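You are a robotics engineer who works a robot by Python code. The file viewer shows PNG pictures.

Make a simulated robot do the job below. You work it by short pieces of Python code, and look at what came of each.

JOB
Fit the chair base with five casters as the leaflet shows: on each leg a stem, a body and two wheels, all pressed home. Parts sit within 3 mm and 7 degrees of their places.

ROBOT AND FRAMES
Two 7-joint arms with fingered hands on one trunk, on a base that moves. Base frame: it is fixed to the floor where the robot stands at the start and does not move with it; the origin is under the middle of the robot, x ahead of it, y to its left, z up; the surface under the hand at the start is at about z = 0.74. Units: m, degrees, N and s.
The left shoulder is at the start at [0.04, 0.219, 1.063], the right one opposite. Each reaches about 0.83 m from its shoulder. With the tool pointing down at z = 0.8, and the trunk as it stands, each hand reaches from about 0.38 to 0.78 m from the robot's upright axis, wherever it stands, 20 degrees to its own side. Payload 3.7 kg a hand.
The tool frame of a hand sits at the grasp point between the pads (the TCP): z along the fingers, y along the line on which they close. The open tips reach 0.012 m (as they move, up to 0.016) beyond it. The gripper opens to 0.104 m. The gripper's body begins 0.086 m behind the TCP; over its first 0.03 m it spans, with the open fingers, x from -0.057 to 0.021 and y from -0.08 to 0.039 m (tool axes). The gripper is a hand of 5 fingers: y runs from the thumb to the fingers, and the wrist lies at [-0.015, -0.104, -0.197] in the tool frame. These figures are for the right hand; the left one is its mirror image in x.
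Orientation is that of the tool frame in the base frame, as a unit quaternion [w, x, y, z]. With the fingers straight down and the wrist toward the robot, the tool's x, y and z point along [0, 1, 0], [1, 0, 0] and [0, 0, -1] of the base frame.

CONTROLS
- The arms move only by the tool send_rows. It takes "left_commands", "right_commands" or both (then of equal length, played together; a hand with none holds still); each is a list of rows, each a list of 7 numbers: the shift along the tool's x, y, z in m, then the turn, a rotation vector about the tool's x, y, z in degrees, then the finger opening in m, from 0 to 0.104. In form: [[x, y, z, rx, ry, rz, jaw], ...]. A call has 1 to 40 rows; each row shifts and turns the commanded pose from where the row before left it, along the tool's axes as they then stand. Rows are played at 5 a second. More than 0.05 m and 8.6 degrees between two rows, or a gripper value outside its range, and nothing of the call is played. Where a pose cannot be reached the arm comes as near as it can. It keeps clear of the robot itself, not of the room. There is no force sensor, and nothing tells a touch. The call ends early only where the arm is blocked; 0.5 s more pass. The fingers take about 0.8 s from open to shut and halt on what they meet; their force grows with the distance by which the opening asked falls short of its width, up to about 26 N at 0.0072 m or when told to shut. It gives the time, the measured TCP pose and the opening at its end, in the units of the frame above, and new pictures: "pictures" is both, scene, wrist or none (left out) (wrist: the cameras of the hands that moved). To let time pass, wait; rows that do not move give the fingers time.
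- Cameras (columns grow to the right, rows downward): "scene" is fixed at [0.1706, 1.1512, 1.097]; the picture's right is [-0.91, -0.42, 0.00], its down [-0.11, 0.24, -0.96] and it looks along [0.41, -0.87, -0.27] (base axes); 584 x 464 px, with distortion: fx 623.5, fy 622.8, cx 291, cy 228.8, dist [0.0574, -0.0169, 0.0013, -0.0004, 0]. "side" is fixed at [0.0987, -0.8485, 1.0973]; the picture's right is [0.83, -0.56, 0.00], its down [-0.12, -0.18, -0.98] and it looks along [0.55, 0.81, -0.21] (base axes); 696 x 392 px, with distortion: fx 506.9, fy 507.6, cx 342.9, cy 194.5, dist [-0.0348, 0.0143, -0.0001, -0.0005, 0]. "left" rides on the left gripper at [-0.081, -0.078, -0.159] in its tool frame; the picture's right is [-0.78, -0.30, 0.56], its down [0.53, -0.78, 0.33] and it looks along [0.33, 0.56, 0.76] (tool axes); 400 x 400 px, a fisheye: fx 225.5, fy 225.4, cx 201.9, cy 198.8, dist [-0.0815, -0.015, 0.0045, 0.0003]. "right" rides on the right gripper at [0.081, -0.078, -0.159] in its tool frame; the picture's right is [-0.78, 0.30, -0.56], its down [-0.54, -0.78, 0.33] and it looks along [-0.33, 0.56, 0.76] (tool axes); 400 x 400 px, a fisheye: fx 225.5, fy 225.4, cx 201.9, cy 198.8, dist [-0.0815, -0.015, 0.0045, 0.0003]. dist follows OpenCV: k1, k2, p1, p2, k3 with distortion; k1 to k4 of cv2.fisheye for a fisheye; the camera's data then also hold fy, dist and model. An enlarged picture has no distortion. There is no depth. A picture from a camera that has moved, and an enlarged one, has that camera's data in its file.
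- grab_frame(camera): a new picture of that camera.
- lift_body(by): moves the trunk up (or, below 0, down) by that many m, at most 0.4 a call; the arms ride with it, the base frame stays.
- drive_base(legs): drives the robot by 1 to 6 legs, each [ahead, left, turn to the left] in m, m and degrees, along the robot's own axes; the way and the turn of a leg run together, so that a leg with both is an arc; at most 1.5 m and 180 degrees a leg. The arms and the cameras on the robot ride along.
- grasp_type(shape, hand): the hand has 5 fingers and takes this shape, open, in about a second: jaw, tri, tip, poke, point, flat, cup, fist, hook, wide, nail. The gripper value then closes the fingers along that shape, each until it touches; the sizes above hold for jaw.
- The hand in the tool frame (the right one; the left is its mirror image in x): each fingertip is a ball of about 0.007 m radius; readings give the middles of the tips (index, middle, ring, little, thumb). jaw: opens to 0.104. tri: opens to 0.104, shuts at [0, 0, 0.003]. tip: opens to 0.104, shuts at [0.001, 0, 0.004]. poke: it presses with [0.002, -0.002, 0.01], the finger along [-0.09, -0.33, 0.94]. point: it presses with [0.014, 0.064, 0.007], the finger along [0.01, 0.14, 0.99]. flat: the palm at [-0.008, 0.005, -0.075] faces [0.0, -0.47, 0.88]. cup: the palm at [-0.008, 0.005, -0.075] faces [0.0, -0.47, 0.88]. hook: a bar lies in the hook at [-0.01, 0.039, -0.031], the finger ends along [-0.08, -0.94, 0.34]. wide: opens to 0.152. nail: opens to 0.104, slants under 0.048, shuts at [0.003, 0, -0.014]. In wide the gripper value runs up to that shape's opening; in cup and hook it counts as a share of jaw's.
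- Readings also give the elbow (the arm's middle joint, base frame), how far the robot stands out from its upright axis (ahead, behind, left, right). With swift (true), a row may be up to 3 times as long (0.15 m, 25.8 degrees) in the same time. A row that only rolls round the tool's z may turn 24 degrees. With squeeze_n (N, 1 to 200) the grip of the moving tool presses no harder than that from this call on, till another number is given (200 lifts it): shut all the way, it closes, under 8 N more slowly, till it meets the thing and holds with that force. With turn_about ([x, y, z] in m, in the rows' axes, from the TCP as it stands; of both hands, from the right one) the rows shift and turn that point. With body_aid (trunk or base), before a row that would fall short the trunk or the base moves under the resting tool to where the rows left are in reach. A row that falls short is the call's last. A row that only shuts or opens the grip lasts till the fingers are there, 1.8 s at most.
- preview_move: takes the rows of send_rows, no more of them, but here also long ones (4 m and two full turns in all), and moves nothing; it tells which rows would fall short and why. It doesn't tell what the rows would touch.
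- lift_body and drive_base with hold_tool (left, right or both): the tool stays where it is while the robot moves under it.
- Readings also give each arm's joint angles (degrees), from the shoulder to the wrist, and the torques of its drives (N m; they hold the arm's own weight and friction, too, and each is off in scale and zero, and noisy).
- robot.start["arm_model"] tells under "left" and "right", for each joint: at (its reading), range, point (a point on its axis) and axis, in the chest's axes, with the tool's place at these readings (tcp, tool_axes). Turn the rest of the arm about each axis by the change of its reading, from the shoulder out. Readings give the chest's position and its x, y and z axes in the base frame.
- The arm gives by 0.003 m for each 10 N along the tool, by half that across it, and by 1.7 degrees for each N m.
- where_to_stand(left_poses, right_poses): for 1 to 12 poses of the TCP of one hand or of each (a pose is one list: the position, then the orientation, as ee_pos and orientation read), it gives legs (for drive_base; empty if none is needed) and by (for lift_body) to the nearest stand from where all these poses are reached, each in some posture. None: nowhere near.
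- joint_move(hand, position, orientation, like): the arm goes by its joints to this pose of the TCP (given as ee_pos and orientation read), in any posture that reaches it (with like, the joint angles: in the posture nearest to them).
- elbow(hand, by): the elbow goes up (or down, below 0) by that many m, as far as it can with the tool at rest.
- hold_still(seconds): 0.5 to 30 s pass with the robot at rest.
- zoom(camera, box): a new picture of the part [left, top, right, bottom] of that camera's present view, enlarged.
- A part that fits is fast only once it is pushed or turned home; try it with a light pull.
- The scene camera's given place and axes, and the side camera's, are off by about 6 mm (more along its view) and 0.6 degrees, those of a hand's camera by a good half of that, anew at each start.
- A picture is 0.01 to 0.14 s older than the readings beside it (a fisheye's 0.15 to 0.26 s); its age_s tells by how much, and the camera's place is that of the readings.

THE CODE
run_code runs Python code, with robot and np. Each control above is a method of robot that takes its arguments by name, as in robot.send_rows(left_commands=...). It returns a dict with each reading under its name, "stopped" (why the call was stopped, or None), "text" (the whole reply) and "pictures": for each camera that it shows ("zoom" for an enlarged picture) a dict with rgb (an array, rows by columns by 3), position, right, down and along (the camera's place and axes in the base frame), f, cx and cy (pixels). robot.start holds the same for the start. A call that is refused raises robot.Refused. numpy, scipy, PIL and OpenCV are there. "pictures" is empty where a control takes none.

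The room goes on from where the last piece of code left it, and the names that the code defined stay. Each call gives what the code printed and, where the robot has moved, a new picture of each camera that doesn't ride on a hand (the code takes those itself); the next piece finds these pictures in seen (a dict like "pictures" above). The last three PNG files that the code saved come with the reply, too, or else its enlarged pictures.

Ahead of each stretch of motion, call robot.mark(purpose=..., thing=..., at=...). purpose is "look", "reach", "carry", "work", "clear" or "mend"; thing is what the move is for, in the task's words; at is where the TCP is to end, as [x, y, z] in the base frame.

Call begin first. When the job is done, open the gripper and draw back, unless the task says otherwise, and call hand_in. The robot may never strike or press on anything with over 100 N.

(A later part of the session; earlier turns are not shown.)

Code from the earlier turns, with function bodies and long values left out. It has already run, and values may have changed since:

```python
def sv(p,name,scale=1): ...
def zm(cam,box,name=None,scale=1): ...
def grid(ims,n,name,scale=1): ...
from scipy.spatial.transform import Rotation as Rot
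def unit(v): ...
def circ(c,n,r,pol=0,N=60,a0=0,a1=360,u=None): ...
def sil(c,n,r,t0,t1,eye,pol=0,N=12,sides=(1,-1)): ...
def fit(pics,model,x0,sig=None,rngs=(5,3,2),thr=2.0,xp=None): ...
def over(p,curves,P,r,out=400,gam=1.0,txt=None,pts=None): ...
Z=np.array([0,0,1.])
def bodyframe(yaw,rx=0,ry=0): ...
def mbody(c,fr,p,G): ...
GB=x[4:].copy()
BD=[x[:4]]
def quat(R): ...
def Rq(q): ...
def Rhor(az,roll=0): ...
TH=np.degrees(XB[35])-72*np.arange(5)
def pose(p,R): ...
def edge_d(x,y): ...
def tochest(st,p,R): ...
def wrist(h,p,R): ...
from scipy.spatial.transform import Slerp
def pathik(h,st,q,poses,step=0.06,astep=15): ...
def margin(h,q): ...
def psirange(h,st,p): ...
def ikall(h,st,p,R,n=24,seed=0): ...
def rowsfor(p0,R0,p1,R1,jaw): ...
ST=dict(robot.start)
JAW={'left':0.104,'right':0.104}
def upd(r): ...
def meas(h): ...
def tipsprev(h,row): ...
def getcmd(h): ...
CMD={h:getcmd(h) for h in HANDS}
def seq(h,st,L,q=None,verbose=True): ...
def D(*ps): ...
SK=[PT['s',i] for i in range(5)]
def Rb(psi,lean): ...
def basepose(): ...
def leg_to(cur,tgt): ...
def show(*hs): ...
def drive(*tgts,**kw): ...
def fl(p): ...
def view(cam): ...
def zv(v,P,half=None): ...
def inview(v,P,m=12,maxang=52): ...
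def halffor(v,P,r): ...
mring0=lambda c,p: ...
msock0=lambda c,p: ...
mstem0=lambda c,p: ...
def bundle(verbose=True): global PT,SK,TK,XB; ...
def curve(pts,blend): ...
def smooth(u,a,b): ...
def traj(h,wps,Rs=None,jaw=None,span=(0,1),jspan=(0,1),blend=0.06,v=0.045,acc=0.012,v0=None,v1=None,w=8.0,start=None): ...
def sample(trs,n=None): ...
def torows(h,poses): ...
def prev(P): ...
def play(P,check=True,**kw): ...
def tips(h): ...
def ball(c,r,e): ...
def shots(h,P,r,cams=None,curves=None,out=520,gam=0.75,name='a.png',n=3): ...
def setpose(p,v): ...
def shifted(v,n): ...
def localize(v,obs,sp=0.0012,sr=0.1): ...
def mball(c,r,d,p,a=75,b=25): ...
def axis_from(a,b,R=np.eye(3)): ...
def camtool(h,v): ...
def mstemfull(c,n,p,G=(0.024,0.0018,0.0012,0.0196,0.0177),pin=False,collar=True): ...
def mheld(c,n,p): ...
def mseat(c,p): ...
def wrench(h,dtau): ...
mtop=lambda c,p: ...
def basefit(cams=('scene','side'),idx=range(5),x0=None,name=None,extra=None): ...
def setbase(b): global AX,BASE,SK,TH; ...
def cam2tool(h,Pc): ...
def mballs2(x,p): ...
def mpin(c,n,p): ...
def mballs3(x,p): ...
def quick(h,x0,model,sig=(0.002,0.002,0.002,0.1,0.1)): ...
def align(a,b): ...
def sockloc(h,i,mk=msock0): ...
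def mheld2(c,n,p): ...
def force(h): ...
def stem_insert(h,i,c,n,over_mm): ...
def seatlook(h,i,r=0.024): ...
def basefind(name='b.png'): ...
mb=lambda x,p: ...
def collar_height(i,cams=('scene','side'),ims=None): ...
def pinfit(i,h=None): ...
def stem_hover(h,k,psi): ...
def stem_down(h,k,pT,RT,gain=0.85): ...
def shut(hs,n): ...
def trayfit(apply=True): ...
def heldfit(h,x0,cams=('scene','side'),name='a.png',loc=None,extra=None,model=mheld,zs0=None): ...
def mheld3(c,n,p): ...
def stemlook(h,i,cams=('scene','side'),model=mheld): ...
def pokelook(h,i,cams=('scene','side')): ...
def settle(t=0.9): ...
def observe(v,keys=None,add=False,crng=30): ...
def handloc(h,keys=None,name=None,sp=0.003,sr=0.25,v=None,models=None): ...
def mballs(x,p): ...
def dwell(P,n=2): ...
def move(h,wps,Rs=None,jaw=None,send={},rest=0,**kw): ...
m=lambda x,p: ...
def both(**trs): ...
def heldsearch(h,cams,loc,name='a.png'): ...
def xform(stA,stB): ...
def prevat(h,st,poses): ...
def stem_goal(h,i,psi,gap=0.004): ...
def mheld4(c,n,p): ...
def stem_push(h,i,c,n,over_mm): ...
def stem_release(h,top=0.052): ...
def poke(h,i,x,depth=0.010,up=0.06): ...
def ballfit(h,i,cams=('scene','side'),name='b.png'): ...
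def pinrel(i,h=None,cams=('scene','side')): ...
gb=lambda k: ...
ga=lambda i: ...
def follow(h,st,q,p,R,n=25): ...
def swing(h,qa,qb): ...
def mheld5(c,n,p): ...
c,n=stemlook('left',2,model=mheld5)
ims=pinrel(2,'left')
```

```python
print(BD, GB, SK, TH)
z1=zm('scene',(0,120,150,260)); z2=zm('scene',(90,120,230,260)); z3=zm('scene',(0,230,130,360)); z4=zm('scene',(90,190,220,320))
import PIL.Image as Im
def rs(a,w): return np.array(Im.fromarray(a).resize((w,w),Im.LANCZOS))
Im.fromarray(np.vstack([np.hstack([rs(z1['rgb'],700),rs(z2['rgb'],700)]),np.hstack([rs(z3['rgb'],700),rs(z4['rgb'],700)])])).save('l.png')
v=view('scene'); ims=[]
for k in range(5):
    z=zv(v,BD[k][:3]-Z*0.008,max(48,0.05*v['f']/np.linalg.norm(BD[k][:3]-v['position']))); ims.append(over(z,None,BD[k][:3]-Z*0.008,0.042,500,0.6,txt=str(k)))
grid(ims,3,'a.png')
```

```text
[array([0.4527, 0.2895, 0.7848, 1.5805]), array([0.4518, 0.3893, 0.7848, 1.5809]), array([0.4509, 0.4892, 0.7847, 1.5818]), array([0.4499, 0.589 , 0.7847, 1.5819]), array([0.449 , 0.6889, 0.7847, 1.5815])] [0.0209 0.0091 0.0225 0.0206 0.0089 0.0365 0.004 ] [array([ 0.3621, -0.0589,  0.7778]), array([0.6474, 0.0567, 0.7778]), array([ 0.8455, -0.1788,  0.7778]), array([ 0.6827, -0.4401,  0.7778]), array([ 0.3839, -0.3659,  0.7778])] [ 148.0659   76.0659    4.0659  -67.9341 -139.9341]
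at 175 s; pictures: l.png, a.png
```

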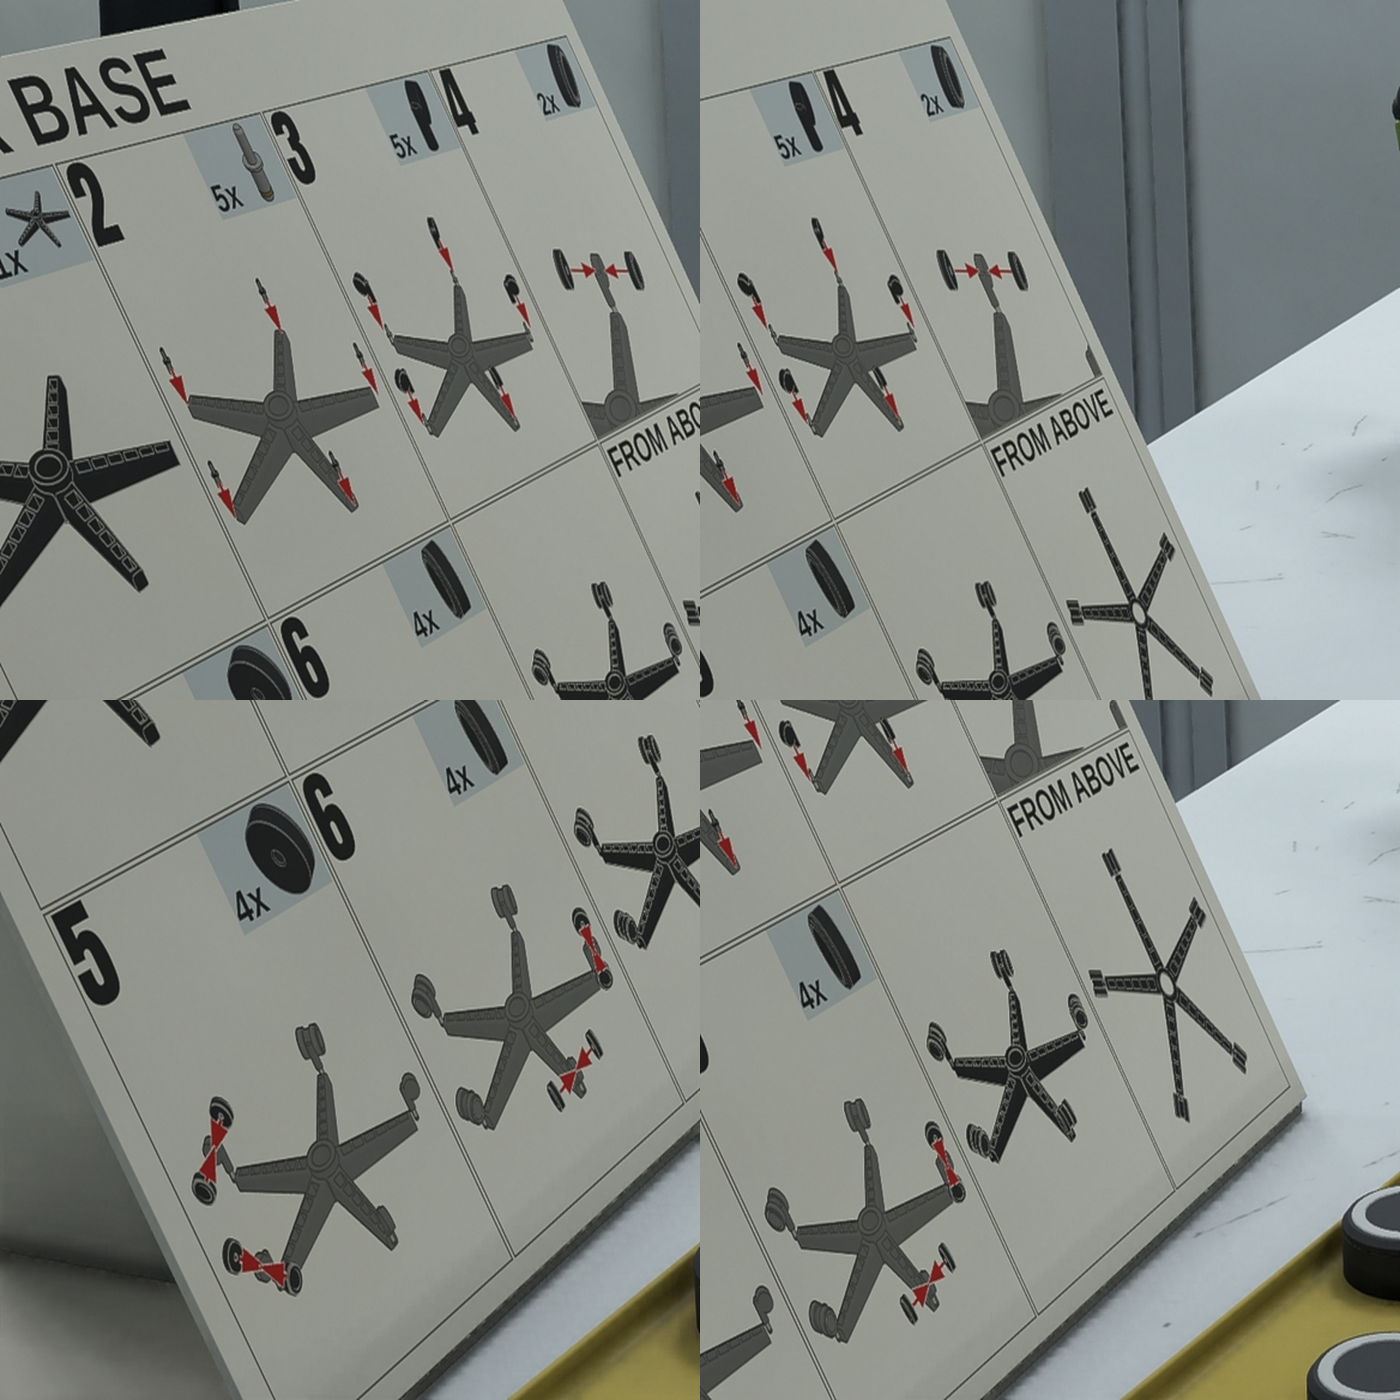

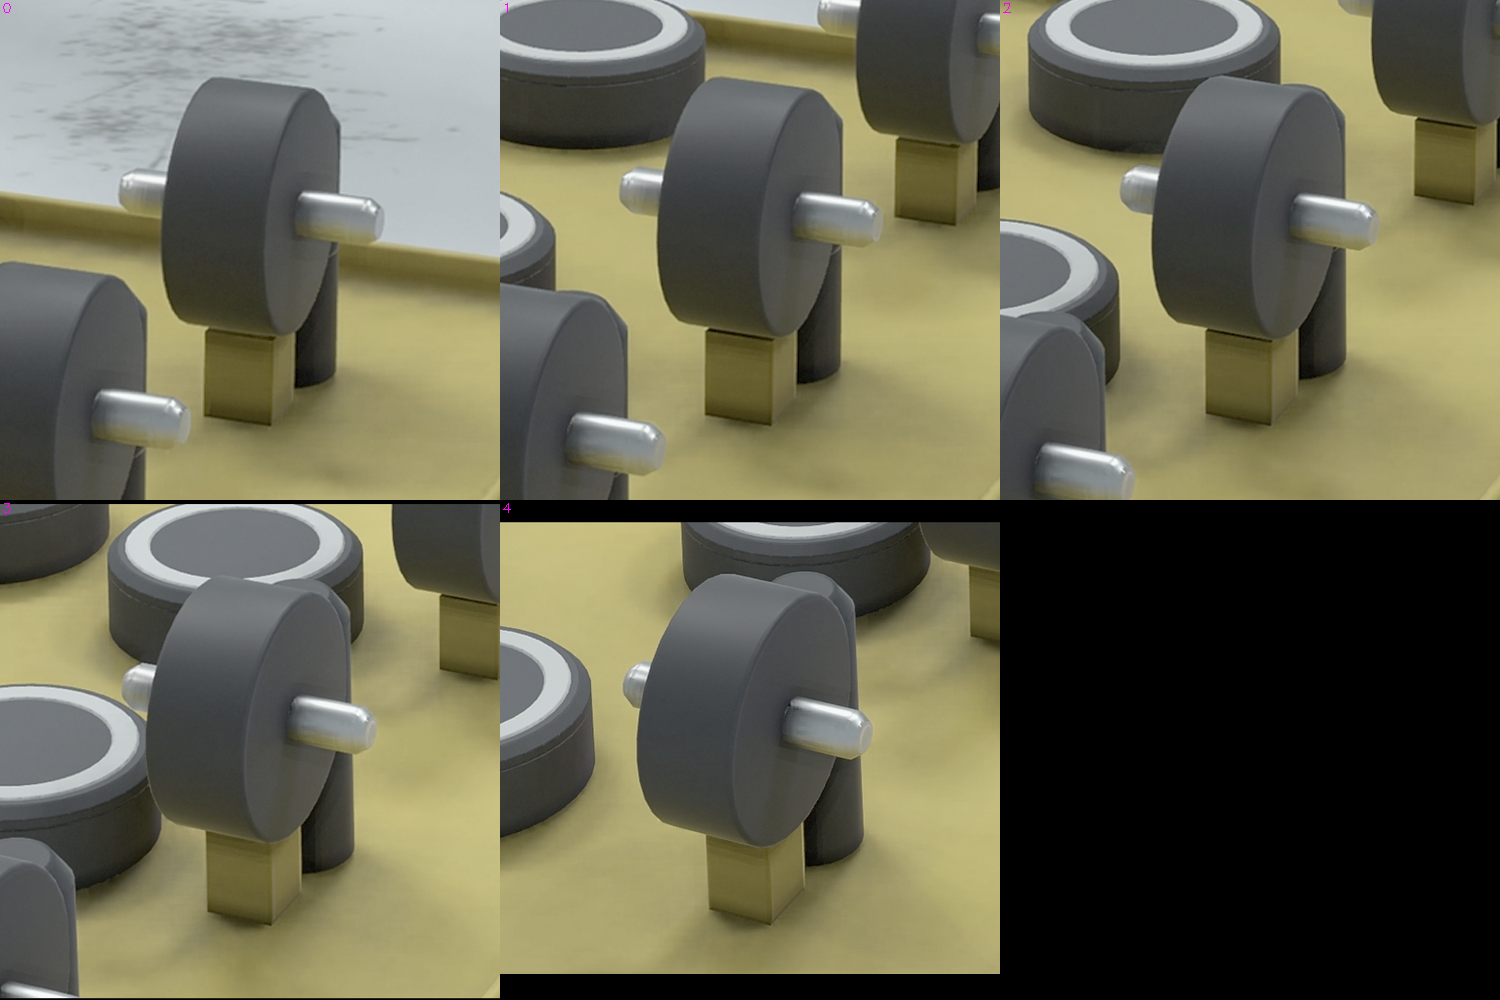

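```python
def bpose(k,psi,lean): return gb(k),Rb(np.degrees(BD[k][3])-90+psi,lean)
def apose(i,psi,lean):
    d=TH[i]-90
    return ga(i),Rb(psi+d,lean)
def up(pr,dz): return (pr[0]+Z*dz,pr[1])
def mid(a,b,f=0.5,dp=(0,0,0),psi=None):
    R=Slerp([0,1],Rot.from_matrix([a[1],b[1]]))(f).as_matrix(); return (a[0]+(b[0]-a[0])*f+np.array(dp),R)
for T1 in [(0.03,0.38,5),(0.06,0.36,0),(0.08,0.36,10),(0.05,0.33,15),(0.05,0.40,-5)]:
    f=xform(basepose(),T1)
    s0=[up(bpose(0,-90,-10),0.09),up(bpose(0,-180,-20),0.06),bpose(0,-180,-20),up(bpose(0,-180,-20),0.05)]
    print(T1)
    print(' E',prevat('right',T1,s0+[up(apose(4,180,-20),0.05),up(apose(4,180,-20),-0.015)]))
    print(' A',prevat('right',T1,s0+[up(apose(0,-180,-20),0.05),up(apose(0,-180,-20),-0.015)]))
    s1=[up(bpose(1,-90,-10),0.09),up(bpose(1,-180,-20),0.06),bpose(1,-180,-20),up(bpose(1,-180,-20),0.05)]
    print(' b1E',prevat('right',T1,s1+[up(apose(4,180,-20),0.05),up(apose(4,180,-20),-0.015)]))
    print(' b1A',prevat('right',T1,s1+[up(apose(0,-180,-20),0.05),up(apose(0,-180,-20),-0.015)]))
    print(' b2B,b3',prevat('right',T1,[up(bpose(2,0,20),0.06),bpose(2,0,20),up(bpose(2,0,20),0.05),up(apose(1,0,20),0.05),up(apose(1,0,20),-0.015),up(apose(1,0,20),0.05),up(bpose(3,0,20),0.06),bpose(3,0,20)]))
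```

```text
(0.03, 0.38, 5)
 E ['every row is in reach']
 A ['right hand would fall short: row 5 (row 5: joint 3, 6 at its end (1 is at the shoulder); short by 0.014 m and 2.0 degrees; another posture of the arm reaches the last pose; with body_aid the robot looks for a place from which the rows are in reach)']
 b1E ['every row is in reach']
 b1A ['right hand would fall short: row 5 (row 5: joint 3, 6 at its end (1 is at the shoulder); short by 0.013 m and 2.0 degrees; another posture of the arm reaches the last pose; with body_aid the robot looks for a place from which the rows are in reach)']
 b2B,b3 ['every row is in reach']
(0.06, 0.36, 0)
 E ['every row is in reach']
 A ['every row is in reach']
 b1E ['every row is in reach']
 b1A ['every row is in reach']
 b2B,b3 ['every row is in reach']
(0.08, 0.36, 10)
 E ['right hand would fall short: row 5, 6 (row 5: joint 3, 6 at its end (1 is at the shoulder); short by 0.352 m and 70.0 degrees; another posture of the arm reaches the last pose; with body_aid the robot looks for a place from which the rows are in reach)']
 A ['right hand would fall short: row 5, 6 (row 5: joint 3, 6 at its end (1 is at the shoulder); short by 0.078 m and 13.0 degrees; another posture of the arm reaches the last pose; with body_aid the robot looks for a place from which the rows are in reach)']
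 b1E ['right hand would fall short: row 5, 6 (row 5: joint 3, 6 at its end (1 is at the shoulder); short by 0.361 m and 62.0 degrees; another posture of the arm reaches the last pose; with body_aid the robot looks for a place from which the rows are in reach)']
 b1A ['right hand would fall short: row 5, 6 (row 5: joint 3, 6 at its end (1 is at the shoulder); short by 0.079 m and 10.0 degrees; another posture of the arm reaches the last pose; with body_aid the robot looks for a place from which the rows are in reach)']
 b2B,b3 ['every row is in reach']
(0.05, 0.33, 15)
 E ['right hand would fall short: row 5, 6 (row 5: joint 3, 6 at its end (1 is at the shoulder); short by 0.357 m and 71.0 degrees; another posture of the arm reaches the last pose; with body_aid the robot looks for a place from which the rows are in reach)']
 A ['right hand would fall short: row 5, 6 (row 5: joint 3, 6 at its end (1 is at the shoulder); short by 0.076 m and 12.0 degrees; another posture of the arm reaches the last pose; with body_aid the robot looks for a place from which the rows are in reach)']
 b1E ['right hand would fall short: row 5, 6 (row 5: joint 3, 6 at its end (1 is at the shoulder); short by 0.363 m and 63.0 degrees; another posture of the arm reaches the last pose; with body_aid the robot looks for a place from which the rows are in reach)']
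 b1A ['right hand would fall short: row 5, 6 (row 5: joint 3, 6 at its end (1 is at the shoulder); short by 0.078 m and 10.0 degrees; another posture of the arm reaches the last pose; with body_aid the robot looks for a place from which the rows are in reach)']
 b2B,b3 ['every row is in reach']
(0.05, 0.4, -5)
 E ['every row is in reach']
 A ['every row is in reach']
 b1E ['every row is in reach']
 b1A ['every row is in reach']
 b2B,b3 ['every row is in reach']
at 175 s; pictures: scene, side
```

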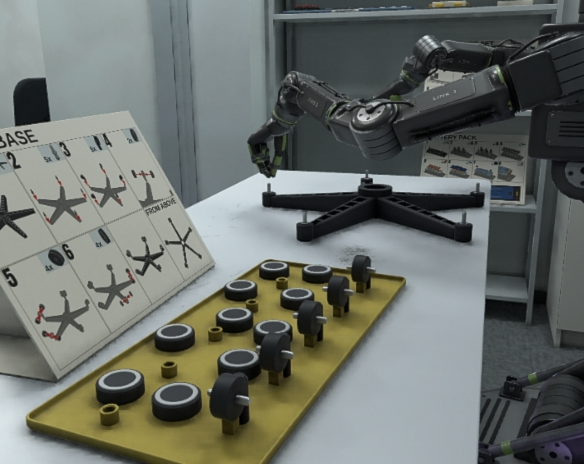

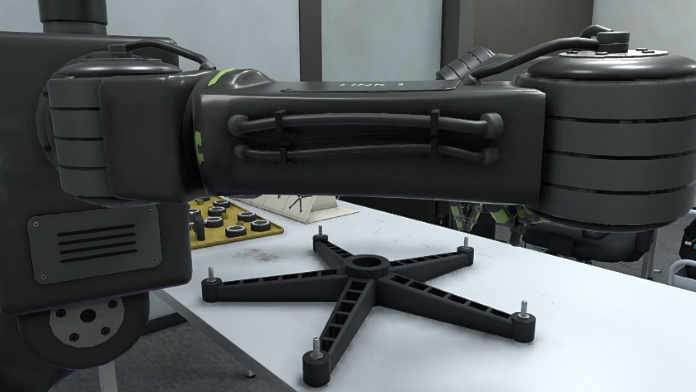

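```python
T1=(0.05,0.39,-4.5); f=xform(basepose(),T1)
print(CMD['left'][1].round(2))
def bpose(k,psi,lean): return gb(k),Rb(np.degrees(BD[k][3])-90+psi,lean)
# which lean sign leans the left hand toward the tube?
print(Rb(0,20)[:,2],Rb(-180,-20)[:,2])
LW=(np.array([0.47,0.79,0.89]),Rb(10,20))
print(prevat('left',T1,[LW,up(bpose(4,0,20),0.05),bpose(4,0,20),up(bpose(4,0,20),0.05),LW]))
pr,Rr=f(*up(bpose(0,-180,-20),0.055)); pl,Rl=f(*LW)
p0=CMD['left'][0]
JAW['right']=0.104
P=both(left=(0,traj('left',[p0+[-0.02,0.02,0.05],pl],Rl,0.042,span=(0.1,1),jspan=(0.2,0.8))),right=(0,traj('right',[(CMD['right'][0]+pr)/2+[0.02,0,0.02],pr],[Rb(-95,-10),Rr],0.042)))
print(len(P['left']),prev(P),pr,pl)
```

```text
[[ 0.17  0.98 -0.03]
 [ 0.98 -0.17 -0.03]
 [-0.04 -0.03 -1.  ]]
[ 0.      0.342  -0.9397] [-0.      0.342  -0.9397]
['every row is in reach']
23 ['every row is in reach'] [ 0.5592 -0.3407  0.8488] [0.5762 0.1708 0.89  ]
at 175 s; pictures: scene, side
```

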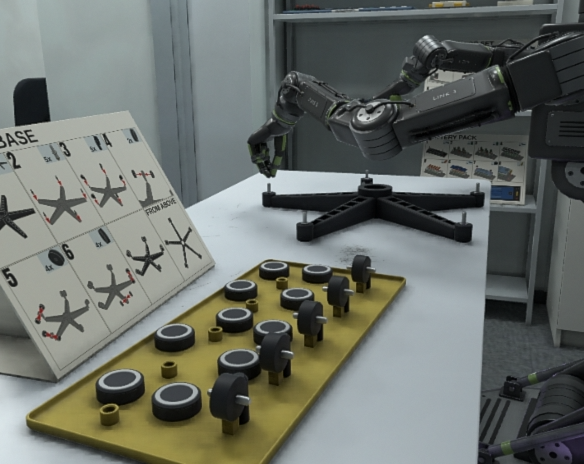

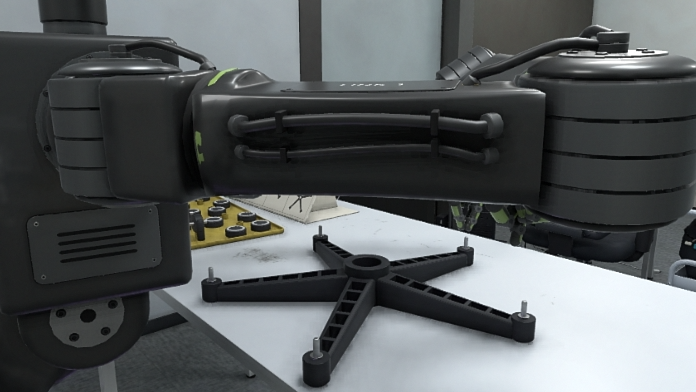

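```python
robot.mark(purpose='reach',thing='body',at=fl(gb(0)))
upd(robot.grasp_type(shape='tri',hand='right')); JAW['right']=0.104
play(P,squeeze_n=26); show()
drive(T1); show()
```

```text
NOTE ["left joints allow a turn about the tool's z of: [220.0, -30.0]", "right joints allow a turn about the tool's z of: [320.0, -250.0]"]
left p [0.5753 0.1704 0.8889] p-cmd mm [-0.9 -0.4 -1.1] rot [ 0.12 -0.07 -0.24] gap 0.0379 q [45.7, 86.0, -40.8, 130.6, 50.0, -89.0, 49.2] elb [0.2679, 0.3002, 1.0536]
right p [ 0.5588 -0.3381  0.8491] p-cmd mm [-0.4  2.6  0.3] rot [-0.21 -0.05  0.15] gap 0.0417 q [103.0, 24.4, -115.7, 80.8, -36.0, 89.1, 32.9] elb [0.4579, -0.5839, 1.1251]
t 182.1 base [ 0.1544 -0.2268 -4.4677] [0.153, -0.2235, -4.4] chest z 1.0646 out [0.585, 0.397, 0.605, 0.41]
left p [0.4599 0.7818 0.8897] p-cmd mm [-1.1 -0.7 -0. ] rot [-0.08  0.01 -0.01] gap 0.0379 q [45.9, 85.8, -40.7, 130.7, 50.0, -89.3, 49.2] elb [0.1547, 0.9086, 1.052]
right p [0.4507 0.2711 0.8491] p-cmd mm [-0.   0.   0.8] rot [ 0.03  0.09 -0.06] gap 0.0417 q [103.0, 24.5, -115.7, 80.8, -36.0, 89.2, 32.8] elb [0.3528, 0.0284, 1.1249]
t 185.9 base [ 0.0443  0.3793 -3.6407] [0.0433, 0.3798, -3.5] chest z 1.0657 out [0.586, 0.397, 0.604, 0.411]
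at 186 s; pictures: scene, side
```

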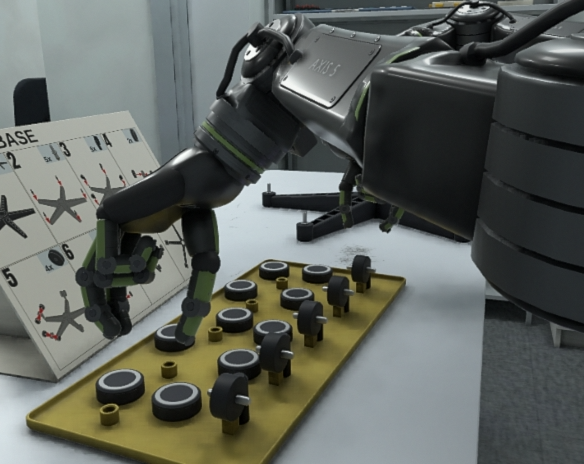

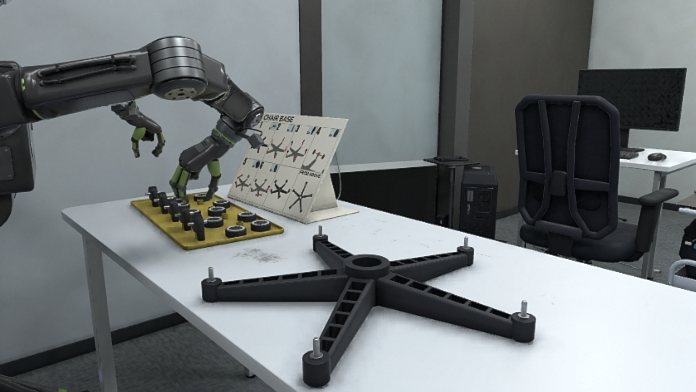

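```python
vl,pT,RT=handloc('right',name='b.png')
print('camtool-meas',((pT-meas('right')[0])*1000).round(1),np.degrees(Rot.from_matrix(RT@meas('right')[1].T).as_rotvec()).round(2))
sv(vl,'c.png',2)
def bfit(zs,b0,sig=(0.003,0.003,0.001,0.05,0.02,0.02),rngs=(10,6,4,2),thr=1.3,model=None):
    model=model or mbody
    m=lambda x,p: model(x[:3],bodyframe(x[3],x[4],x[5]),p,GB)
    x,info=fit(zs,m,np.r_[b0,0,0][:6],sig,rngs=rngs,thr=thr); return x,info,m
z=zv(vl,BD[0][:3]-Z*0.008,halffor(vl,BD[0][:3],0.045)); setpose(z,vl)
x,info,m=bfit([z],BD[0]); print((x[:3]-BD[0][:3])*1000,np.degrees(x[3:]),info['n'],info['tot'],info['med'])
grid([over(z,m(x,z),BD[0][:3]-Z*0.008,0.045,700,0.6),over(z,None,BD[0][:3]-Z*0.008,0.045,700,0.6)],2,'a.png')
print(ST['right_fingertips'])
```

```text
loc right [1.7 3.5 2.2] [-0.01 -0.11  0.09] rms 0.02 9
camtool-meas [-0.6  2.  -0.6] [-0.2   0.02  0.12]
[-0.272   1.1338 -0.8746] [90.348  -0.0247 -0.007 ] 138 154 0.2209315873786752
[[0.0085, 0.0275, 0.0042], [-0.0088, 0.0274, 0.0046], [-0.0251, -0.0064, -0.0544], [-0.037, -0.0091, -0.0623], [-0.0001, -0.0281, 0.0024]]
at 186 s; pictures: b.png, c.png, a.png
```

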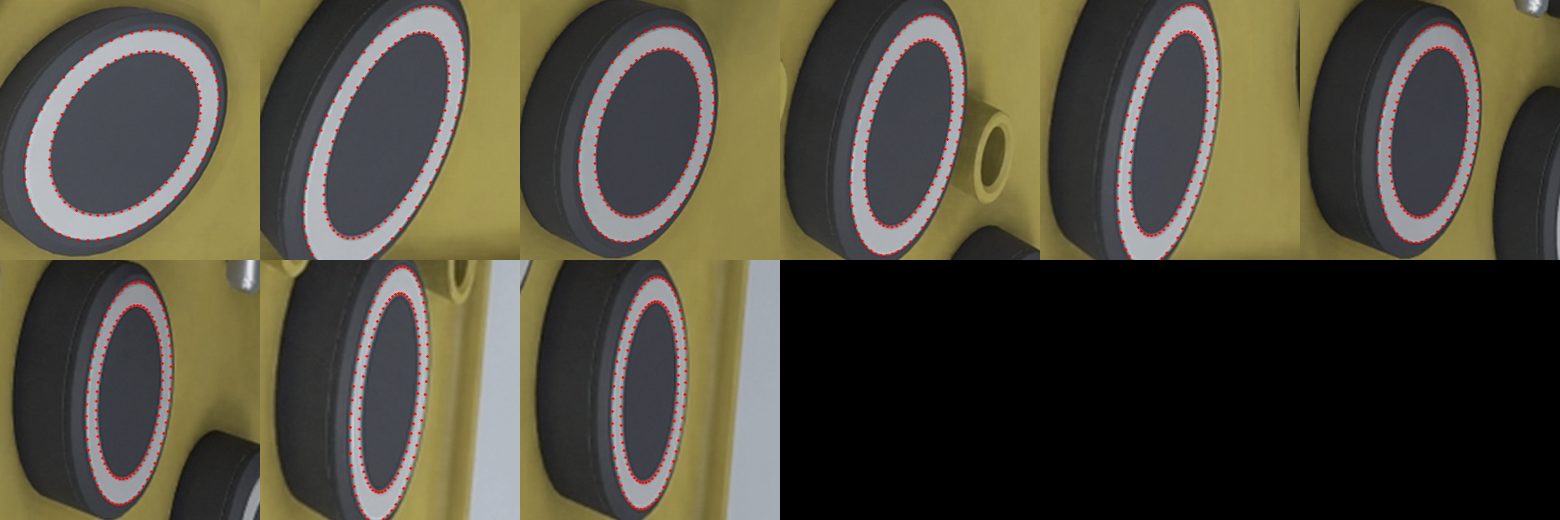

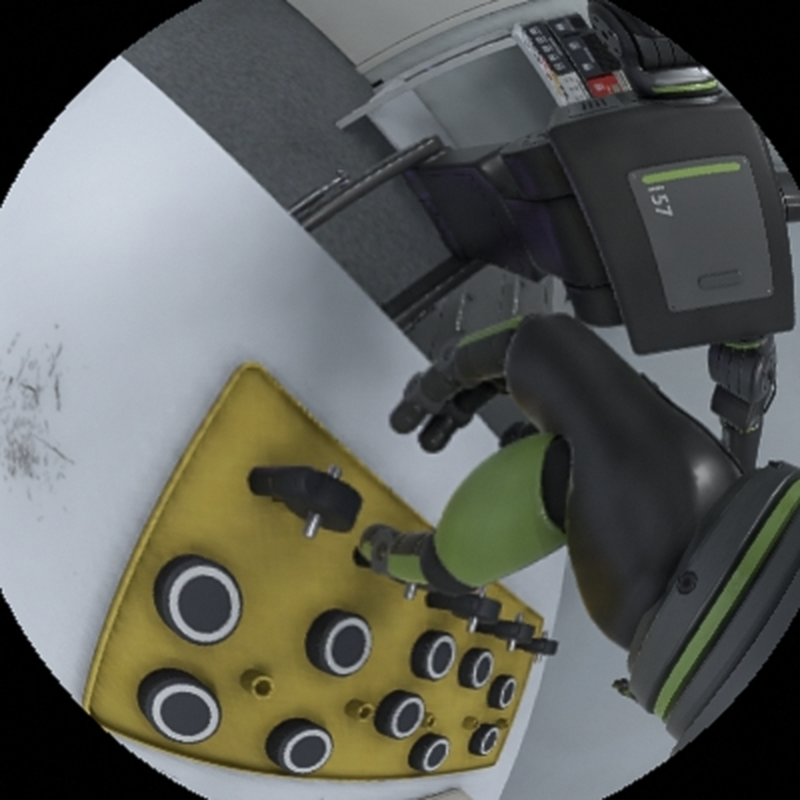

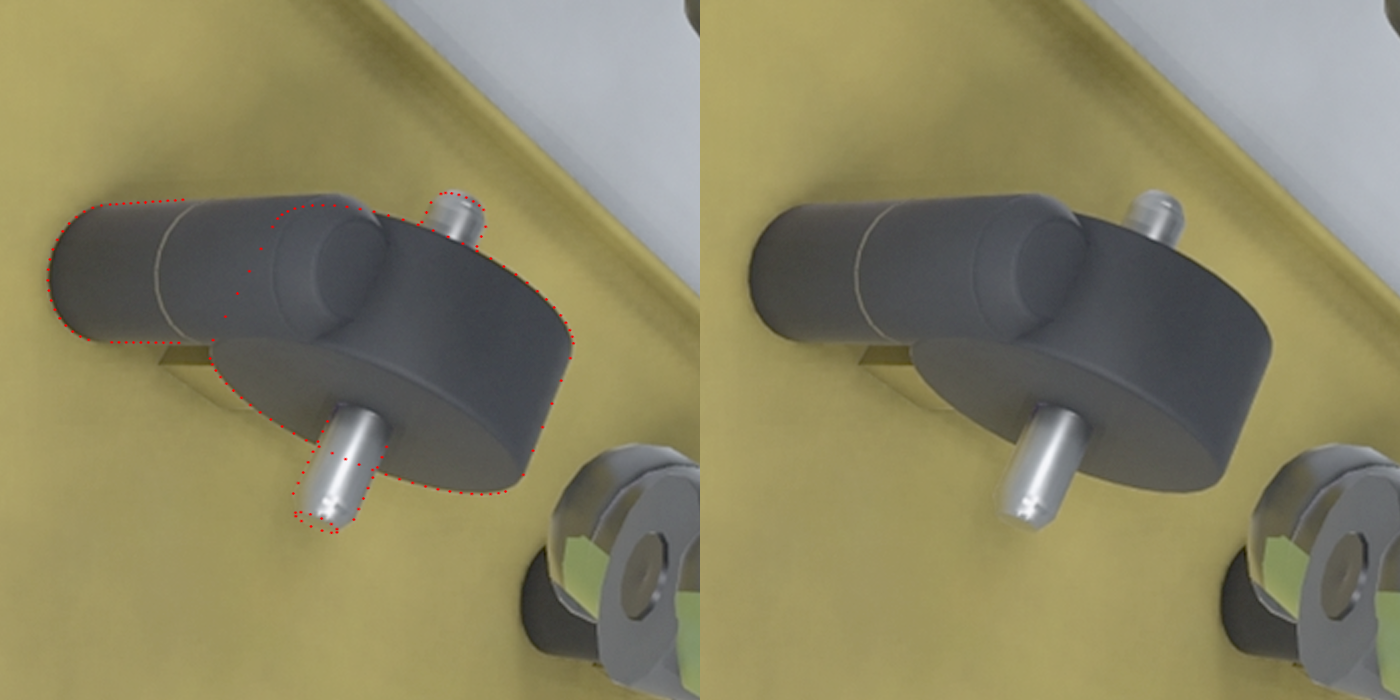

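```python
zH=z; zs=[zH]
for cam in ('scene','side'):
    v=view(cam); zs.append(zv(v,BD[0][:3]-Z*0.008))
def mb3(c,fr,p,G,E):
    t,a,u=fr; Rd,hd,La,off,rt,zb,ra=G; zs_,zc,zt,rtop=E; e=p['position']; sg=np.sign((e-c)@a); w=unit((e-c)-a*((e-c)@a)); o=c-off*t
    cv=[circ(c+sg*(hd-0.0004)*a,a*sg,Rd,0,30,100,260,w),circ(c-sg*(hd-0.0004)*a,a,Rd,0,30,-80,80,w),
        sil(c,a*sg,ra,hd+0.003,La-0.002,e,0,8),sil(c,-a*sg,ra,La-0.005,La-0.002,e,0,3),circ(c-sg*(La-0.0008)*a,a,ra-0.0005,0,8,-70,70,w),
        sil(o,u,rt,-zb+0.002,0.004,e,0,24),circ(o-u*zb,u,rt,0,20,-85,85,e-o),sil(c,a,Rd,-hd+.001,hd-.001,e,0,6),
        circ(o+u*zs_,u,rt,0,16,-70,70,e-o),circ(o+u*zt,u,rtop,0,24),circ(o+u*zc,u,rt,0,16,-70,70,e-o)]
    return cv
fr=bodyframe(*x[3:]); 
for E in [(-0.0165,0.0055,0.0115,0.0058)]:
    grid([over(q,mb3(x[:3],fr,q,GB,E),x[:3]-Z*0.008,0.04,760,0.6) for q in zs[:1]]+[over(q,mb3(x[:3],fr,q,GB,E),x[:3]-Z*0.008,0.04,760,0.6) for q in zs[2:]],2,'a.png')
```

```text
at 186 s; pictures: a.png
```

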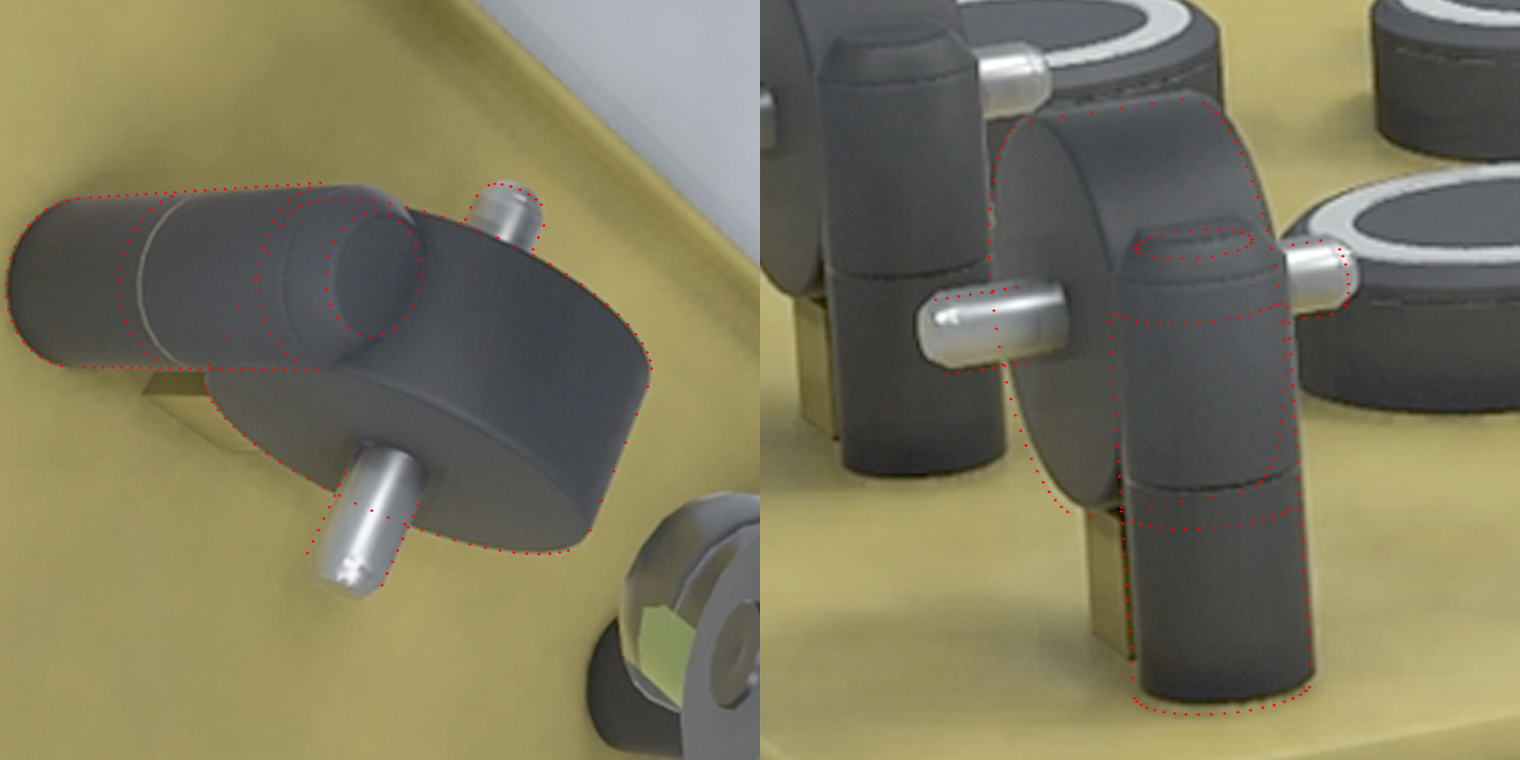

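```python
m=lambda y,p: mb3(y[:3],bodyframe(y[3]),p,y[4:11],y[11:15])
y0=np.r_[BD[0][:3],BD[0][3],GB,-0.0132,0.0088,0.0125,0.0058]
zH['w']=1.0
y,info=fit(zs,m,y0,[0.002]*3+[0.03]+[0.0005]*7+[0.001]*4,rngs=(8,5,3,2),thr=1.0)
print(((y[:3]-BD[0][:3])*1000).round(2),np.degrees(y[3]),(y[4:]*1000).round(2),info['n'],info['tot'],info['med'])
grid([over(q,m(y,q),y[:3]-Z*0.008,0.04,520,0.6) for q in zs],3,'a.png')
```

```text
[ 0.03  0.46 -0.05] 90.6158572769348 [ 20.83   9.04  22.79  20.43   8.86  36.35   3.98 -13.4    8.72  12.36   5.57] 543 678 0.3187810678931218
at 186 s; pictures: a.png
```

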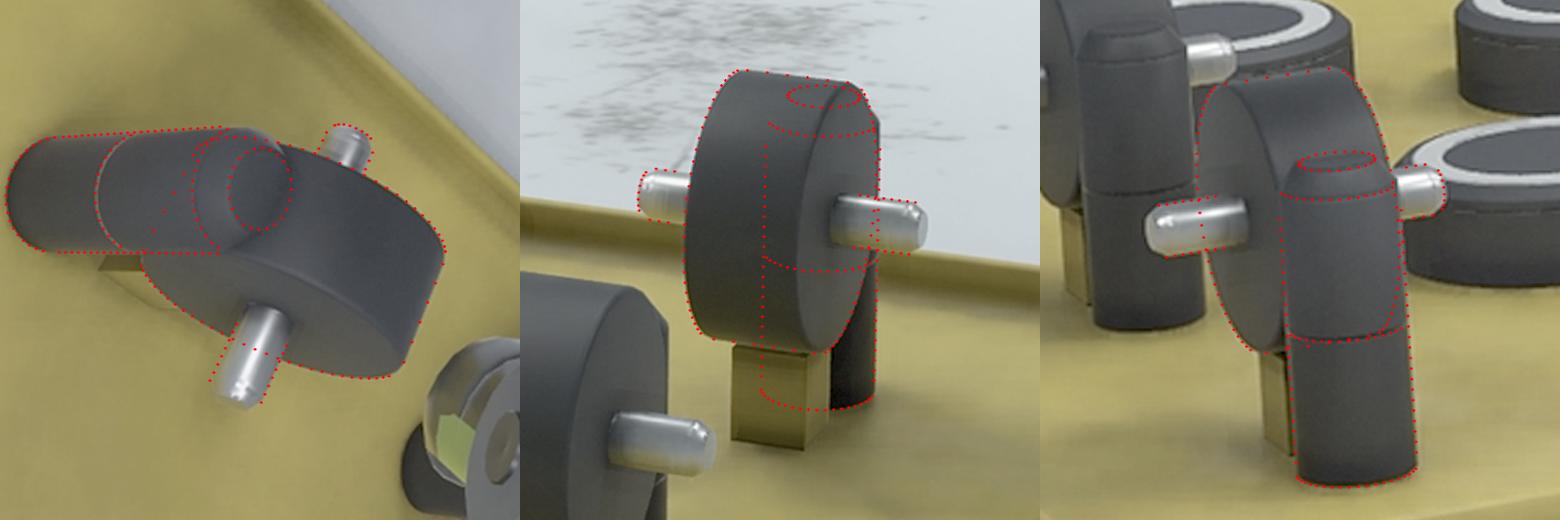

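```python
GB=y[4:11].copy(); GE=y[11:15].copy(); BD[0][:4]=y[:4]
def inside(Q,s,m):
    if s[0]=='cyl':
        _,c,n,r,t0,t1=s; d=Q-c; t=d@n; return (t>t0+m)&(t<t1-m)&((d**2).sum(-1)-t*t<(r-m)**2)
    _,a,b,r=s; d=Q-a; e=b-a; t=np.clip(d@e/(e@e),0,1); return ((d-t[...,None]*e)**2).sum(-1)<r*r
def visible(P,eye,solids,m=0.0007):
    d=eye-P; d/=np.linalg.norm(d,axis=1)[:,None]; Q=P[:,None]+d[:,None]*np.r_[np.arange(0.0005,0.04,0.001),np.arange(0.04,0.12,0.003)][None,:,None]
    hid=np.zeros(len(P),bool)
    for s in solids: hid|=inside(Q,s,m).any(1)
    return ~hid
def sbody(c,fr):
    t,a,u=fr; return [('cyl',c,a,GB[0],-GB[1],GB[1]),('cyl',c-GB[3]*t,u,GB[4],-GB[5],GE[1]+0.001),('cyl',c,a,GB[6],-GB[2],GB[2])]
def sfing(h,pT=None,RT=None):
    if pT is None: pT,RT=meas(h)
    T=np.array(ST[h+'_fingertips']); S=[]
    for j,sg in ((0,1),(1,1),(4,-1)):
        a=T[j]+[0,0,-0.003]; b=a+[0,sg*0.013,-0.017]; c_=b+[0,sg*0.008,-0.035]
        S+=[('cap',pT+RT@a,pT+RT@b,0.0095),('cap',pT+RT@b,pT+RT@c_,0.013)]
    return S
def mkmask(cv,eye,solids): return [visible(c[0],eye,solids) for c in cv]
def masked(cv,mk): return [(c[0][k],c[1][k],c[2][k],c[3]) for c,k in zip(cv,mk) if k.any()]
def bodyfit(zs,c0,R0,sig=(0.002,0.002,0.002,0.04,0.04,0.04),extra=lambda p:[],rngs=(10,6,4,2),thr=1.0):
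    """R0 columns: trail, axle, up"""
    def pose(x): return c0+x[:3],Rot.from_rotvec(x[3:]).as_matrix()@R0
    full=lambda x,p: mb3(pose(x)[0],pose(x)[1].T,p,GB,GE)
    x=np.zeros(6)
    for rr in (rngs[:2],rngs[2:]):
        c,R=pose(x)
        for p in zs: p['mk']=mkmask(full(x,p),p['position'],sbody(c,R.T)+extra(p))
        m=lambda x,p: masked(full(x,p),p['mk'])
        x,info=fit(zs,m,x,sig,rngs=rr,thr=thr,xp=np.zeros(6))
    c,R=pose(x); return c,R,info,(lambda p:m(x,p))
def Rz(d): return Rot.from_euler('z',d,degrees=True).as_matrix()
BALL={'right':np.array([-0.0013,-0.0004,0.0005]),'left':np.array([-0.0006,-0.0012,0.0009])}
def bgrip(h,k,psi,lean,g=(-0.011,0,0.0095)):
    yaw=np.degrees(BD[k][3]); R=Rb(yaw-90+psi,lean); return BD[k][:3]+Rz(yaw)@np.array(g)-R@BALL[h],R
def tocmd(h,pT,RT,p,R): return CMD[h][0]+p-pT,R@RT.T@CMD[h][1]
pg,Rg=tocmd('right',pT,RT,*bgrip('right',0,-180,-20)); print(pg,CMD['right'][0])
robot.mark(purpose='reach',thing='body',at=fl(pg))
move('right',[pg+Z*0.025,pg],Rg,0.034,span=(0,0.5),blend=0.015,acc=0.008,rest=2); show('right')
vl,pT,RT=handloc('right'); print('off',((pT-bgrip('right',0,-180,-20)[0])*1000).round(1))
zs,ims=shots('right',BD[0][:3],0.04,curves=lambda z:[circ(pT+RT@(np.array(t)-[0.0013,0,0.0035]),z['position']-pT,0.007,0,20) for t in np.array(ST['right_fingertips'])[[0,1,4]]],gam=0.6)
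```

```text
[0.4531 0.2755 0.7941] [0.4507 0.2711 0.8483]
NOTE ["right joints allow a turn about the tool's z of: [320.0, -270.0]"]
right p [0.4529 0.2745 0.795 ] p-cmd mm [-0.2 -1.   0.9] rot [-0.22 -0.29  0.28] gap 0.0341 q [97.1, 23.1, -117.0, 78.8, -39.3, 84.5, 30.8] elb [0.3587, 0.0329, 1.0932]
t 188.2 base [ 0.0447  0.3807 -3.6407] [0.0433, 0.3798, -3.5] chest z 1.0644 out [0.585, 0.397, 0.605, 0.404]
loc right [1.6 1.  1.5] [ 0.1  -0.06 -0.02] rms 0.01 8
off [-0.7 -0.9 -0.1]
at 188 s; pictures: scene, side, a.png
```

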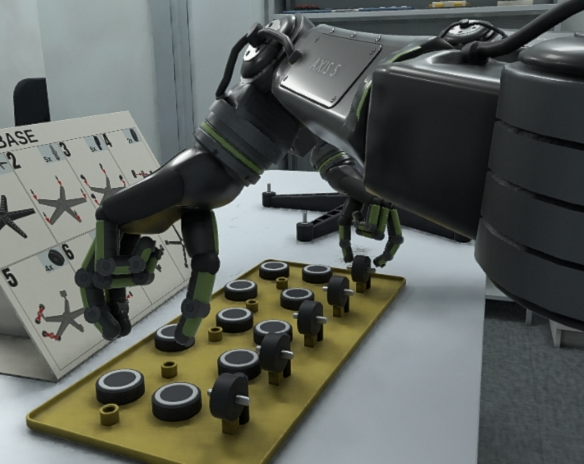

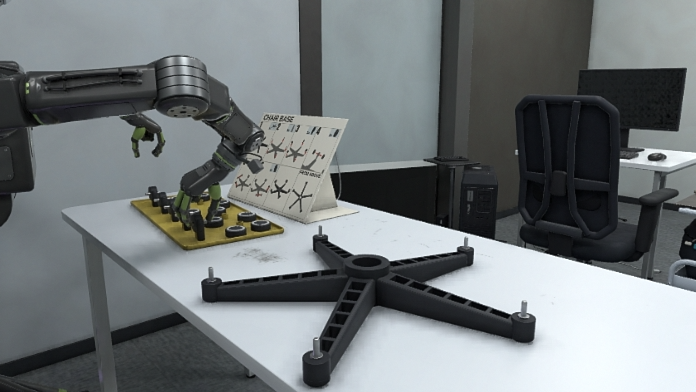

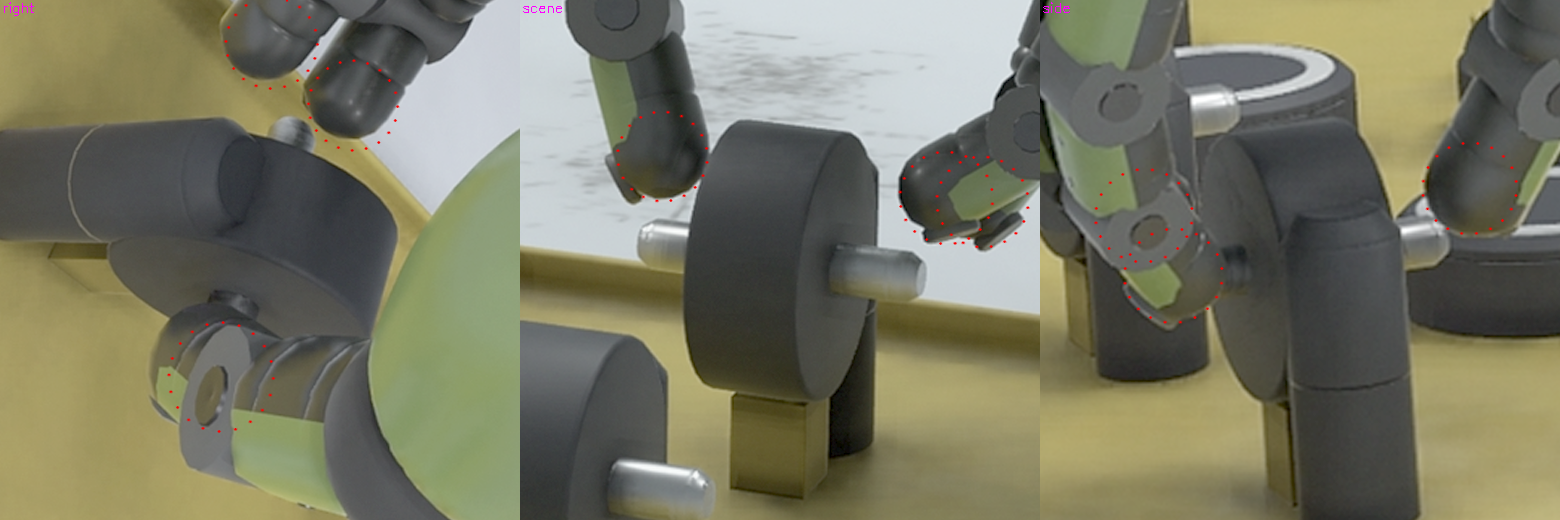

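```python
shut(['right'],26); show('right'); print(ST['right_fingertips'])
vl,pT,RT=handloc('right')
zs,ims=shots('right',BD[0][:3]-Z*0.006,0.042,name=None); setpose(zs[0],vl)
cB,RB,info,cv=bodyfit(zs,BD[0][:3],Rz(np.degrees(BD[0][3])),extra=lambda p:sfing('right',pT,RT))
print(((cB-BD[0][:3])*1000).round(2),np.degrees(Rot.from_matrix(RB@Rz(np.degrees(BD[0][3])).T).as_rotvec()).round(2),info['n'],info['tot'],info['med'])
grid([over(q,cv(q),cB-Z*0.006,0.042,520,0.6) for q in zs],3,'a.png')
```

```text
NOTE ["right joints allow a turn about the tool's z of: [320.0, -270.0]"]
right p [0.4528 0.2747 0.7948] p-cmd mm [-0.3 -0.8  0.7] rot [-0.22 -0.29  0.28] gap 0.0149 q [97.1, 23.0, -117.0, 78.8, -39.3, 84.5, 30.8] elb [0.3631, 0.0346, 1.0915]
t 189.5 base [ 0.0448  0.3807 -3.6407] [0.0433, 0.3798, -3.5] chest z 1.0644 out [0.585, 0.397, 0.605, 0.404]
[[0.0077, 0.0141, 0.0042], [-0.0092, 0.0142, 0.0043], [-0.0249, -0.0072, -0.0572], [-0.036, -0.0086, -0.0624], [0.0001, -0.0149, 0.0031]]
loc right [1.8 0.6 2. ] [ 0.1  -0.07 -0.01] rms 0.01 8
[ 0.75  0.28 -0.12] [-0.68  1.23  0.54] 355 405 0.3990012343257569
at 189 s; pictures: scene, side, a.png
```

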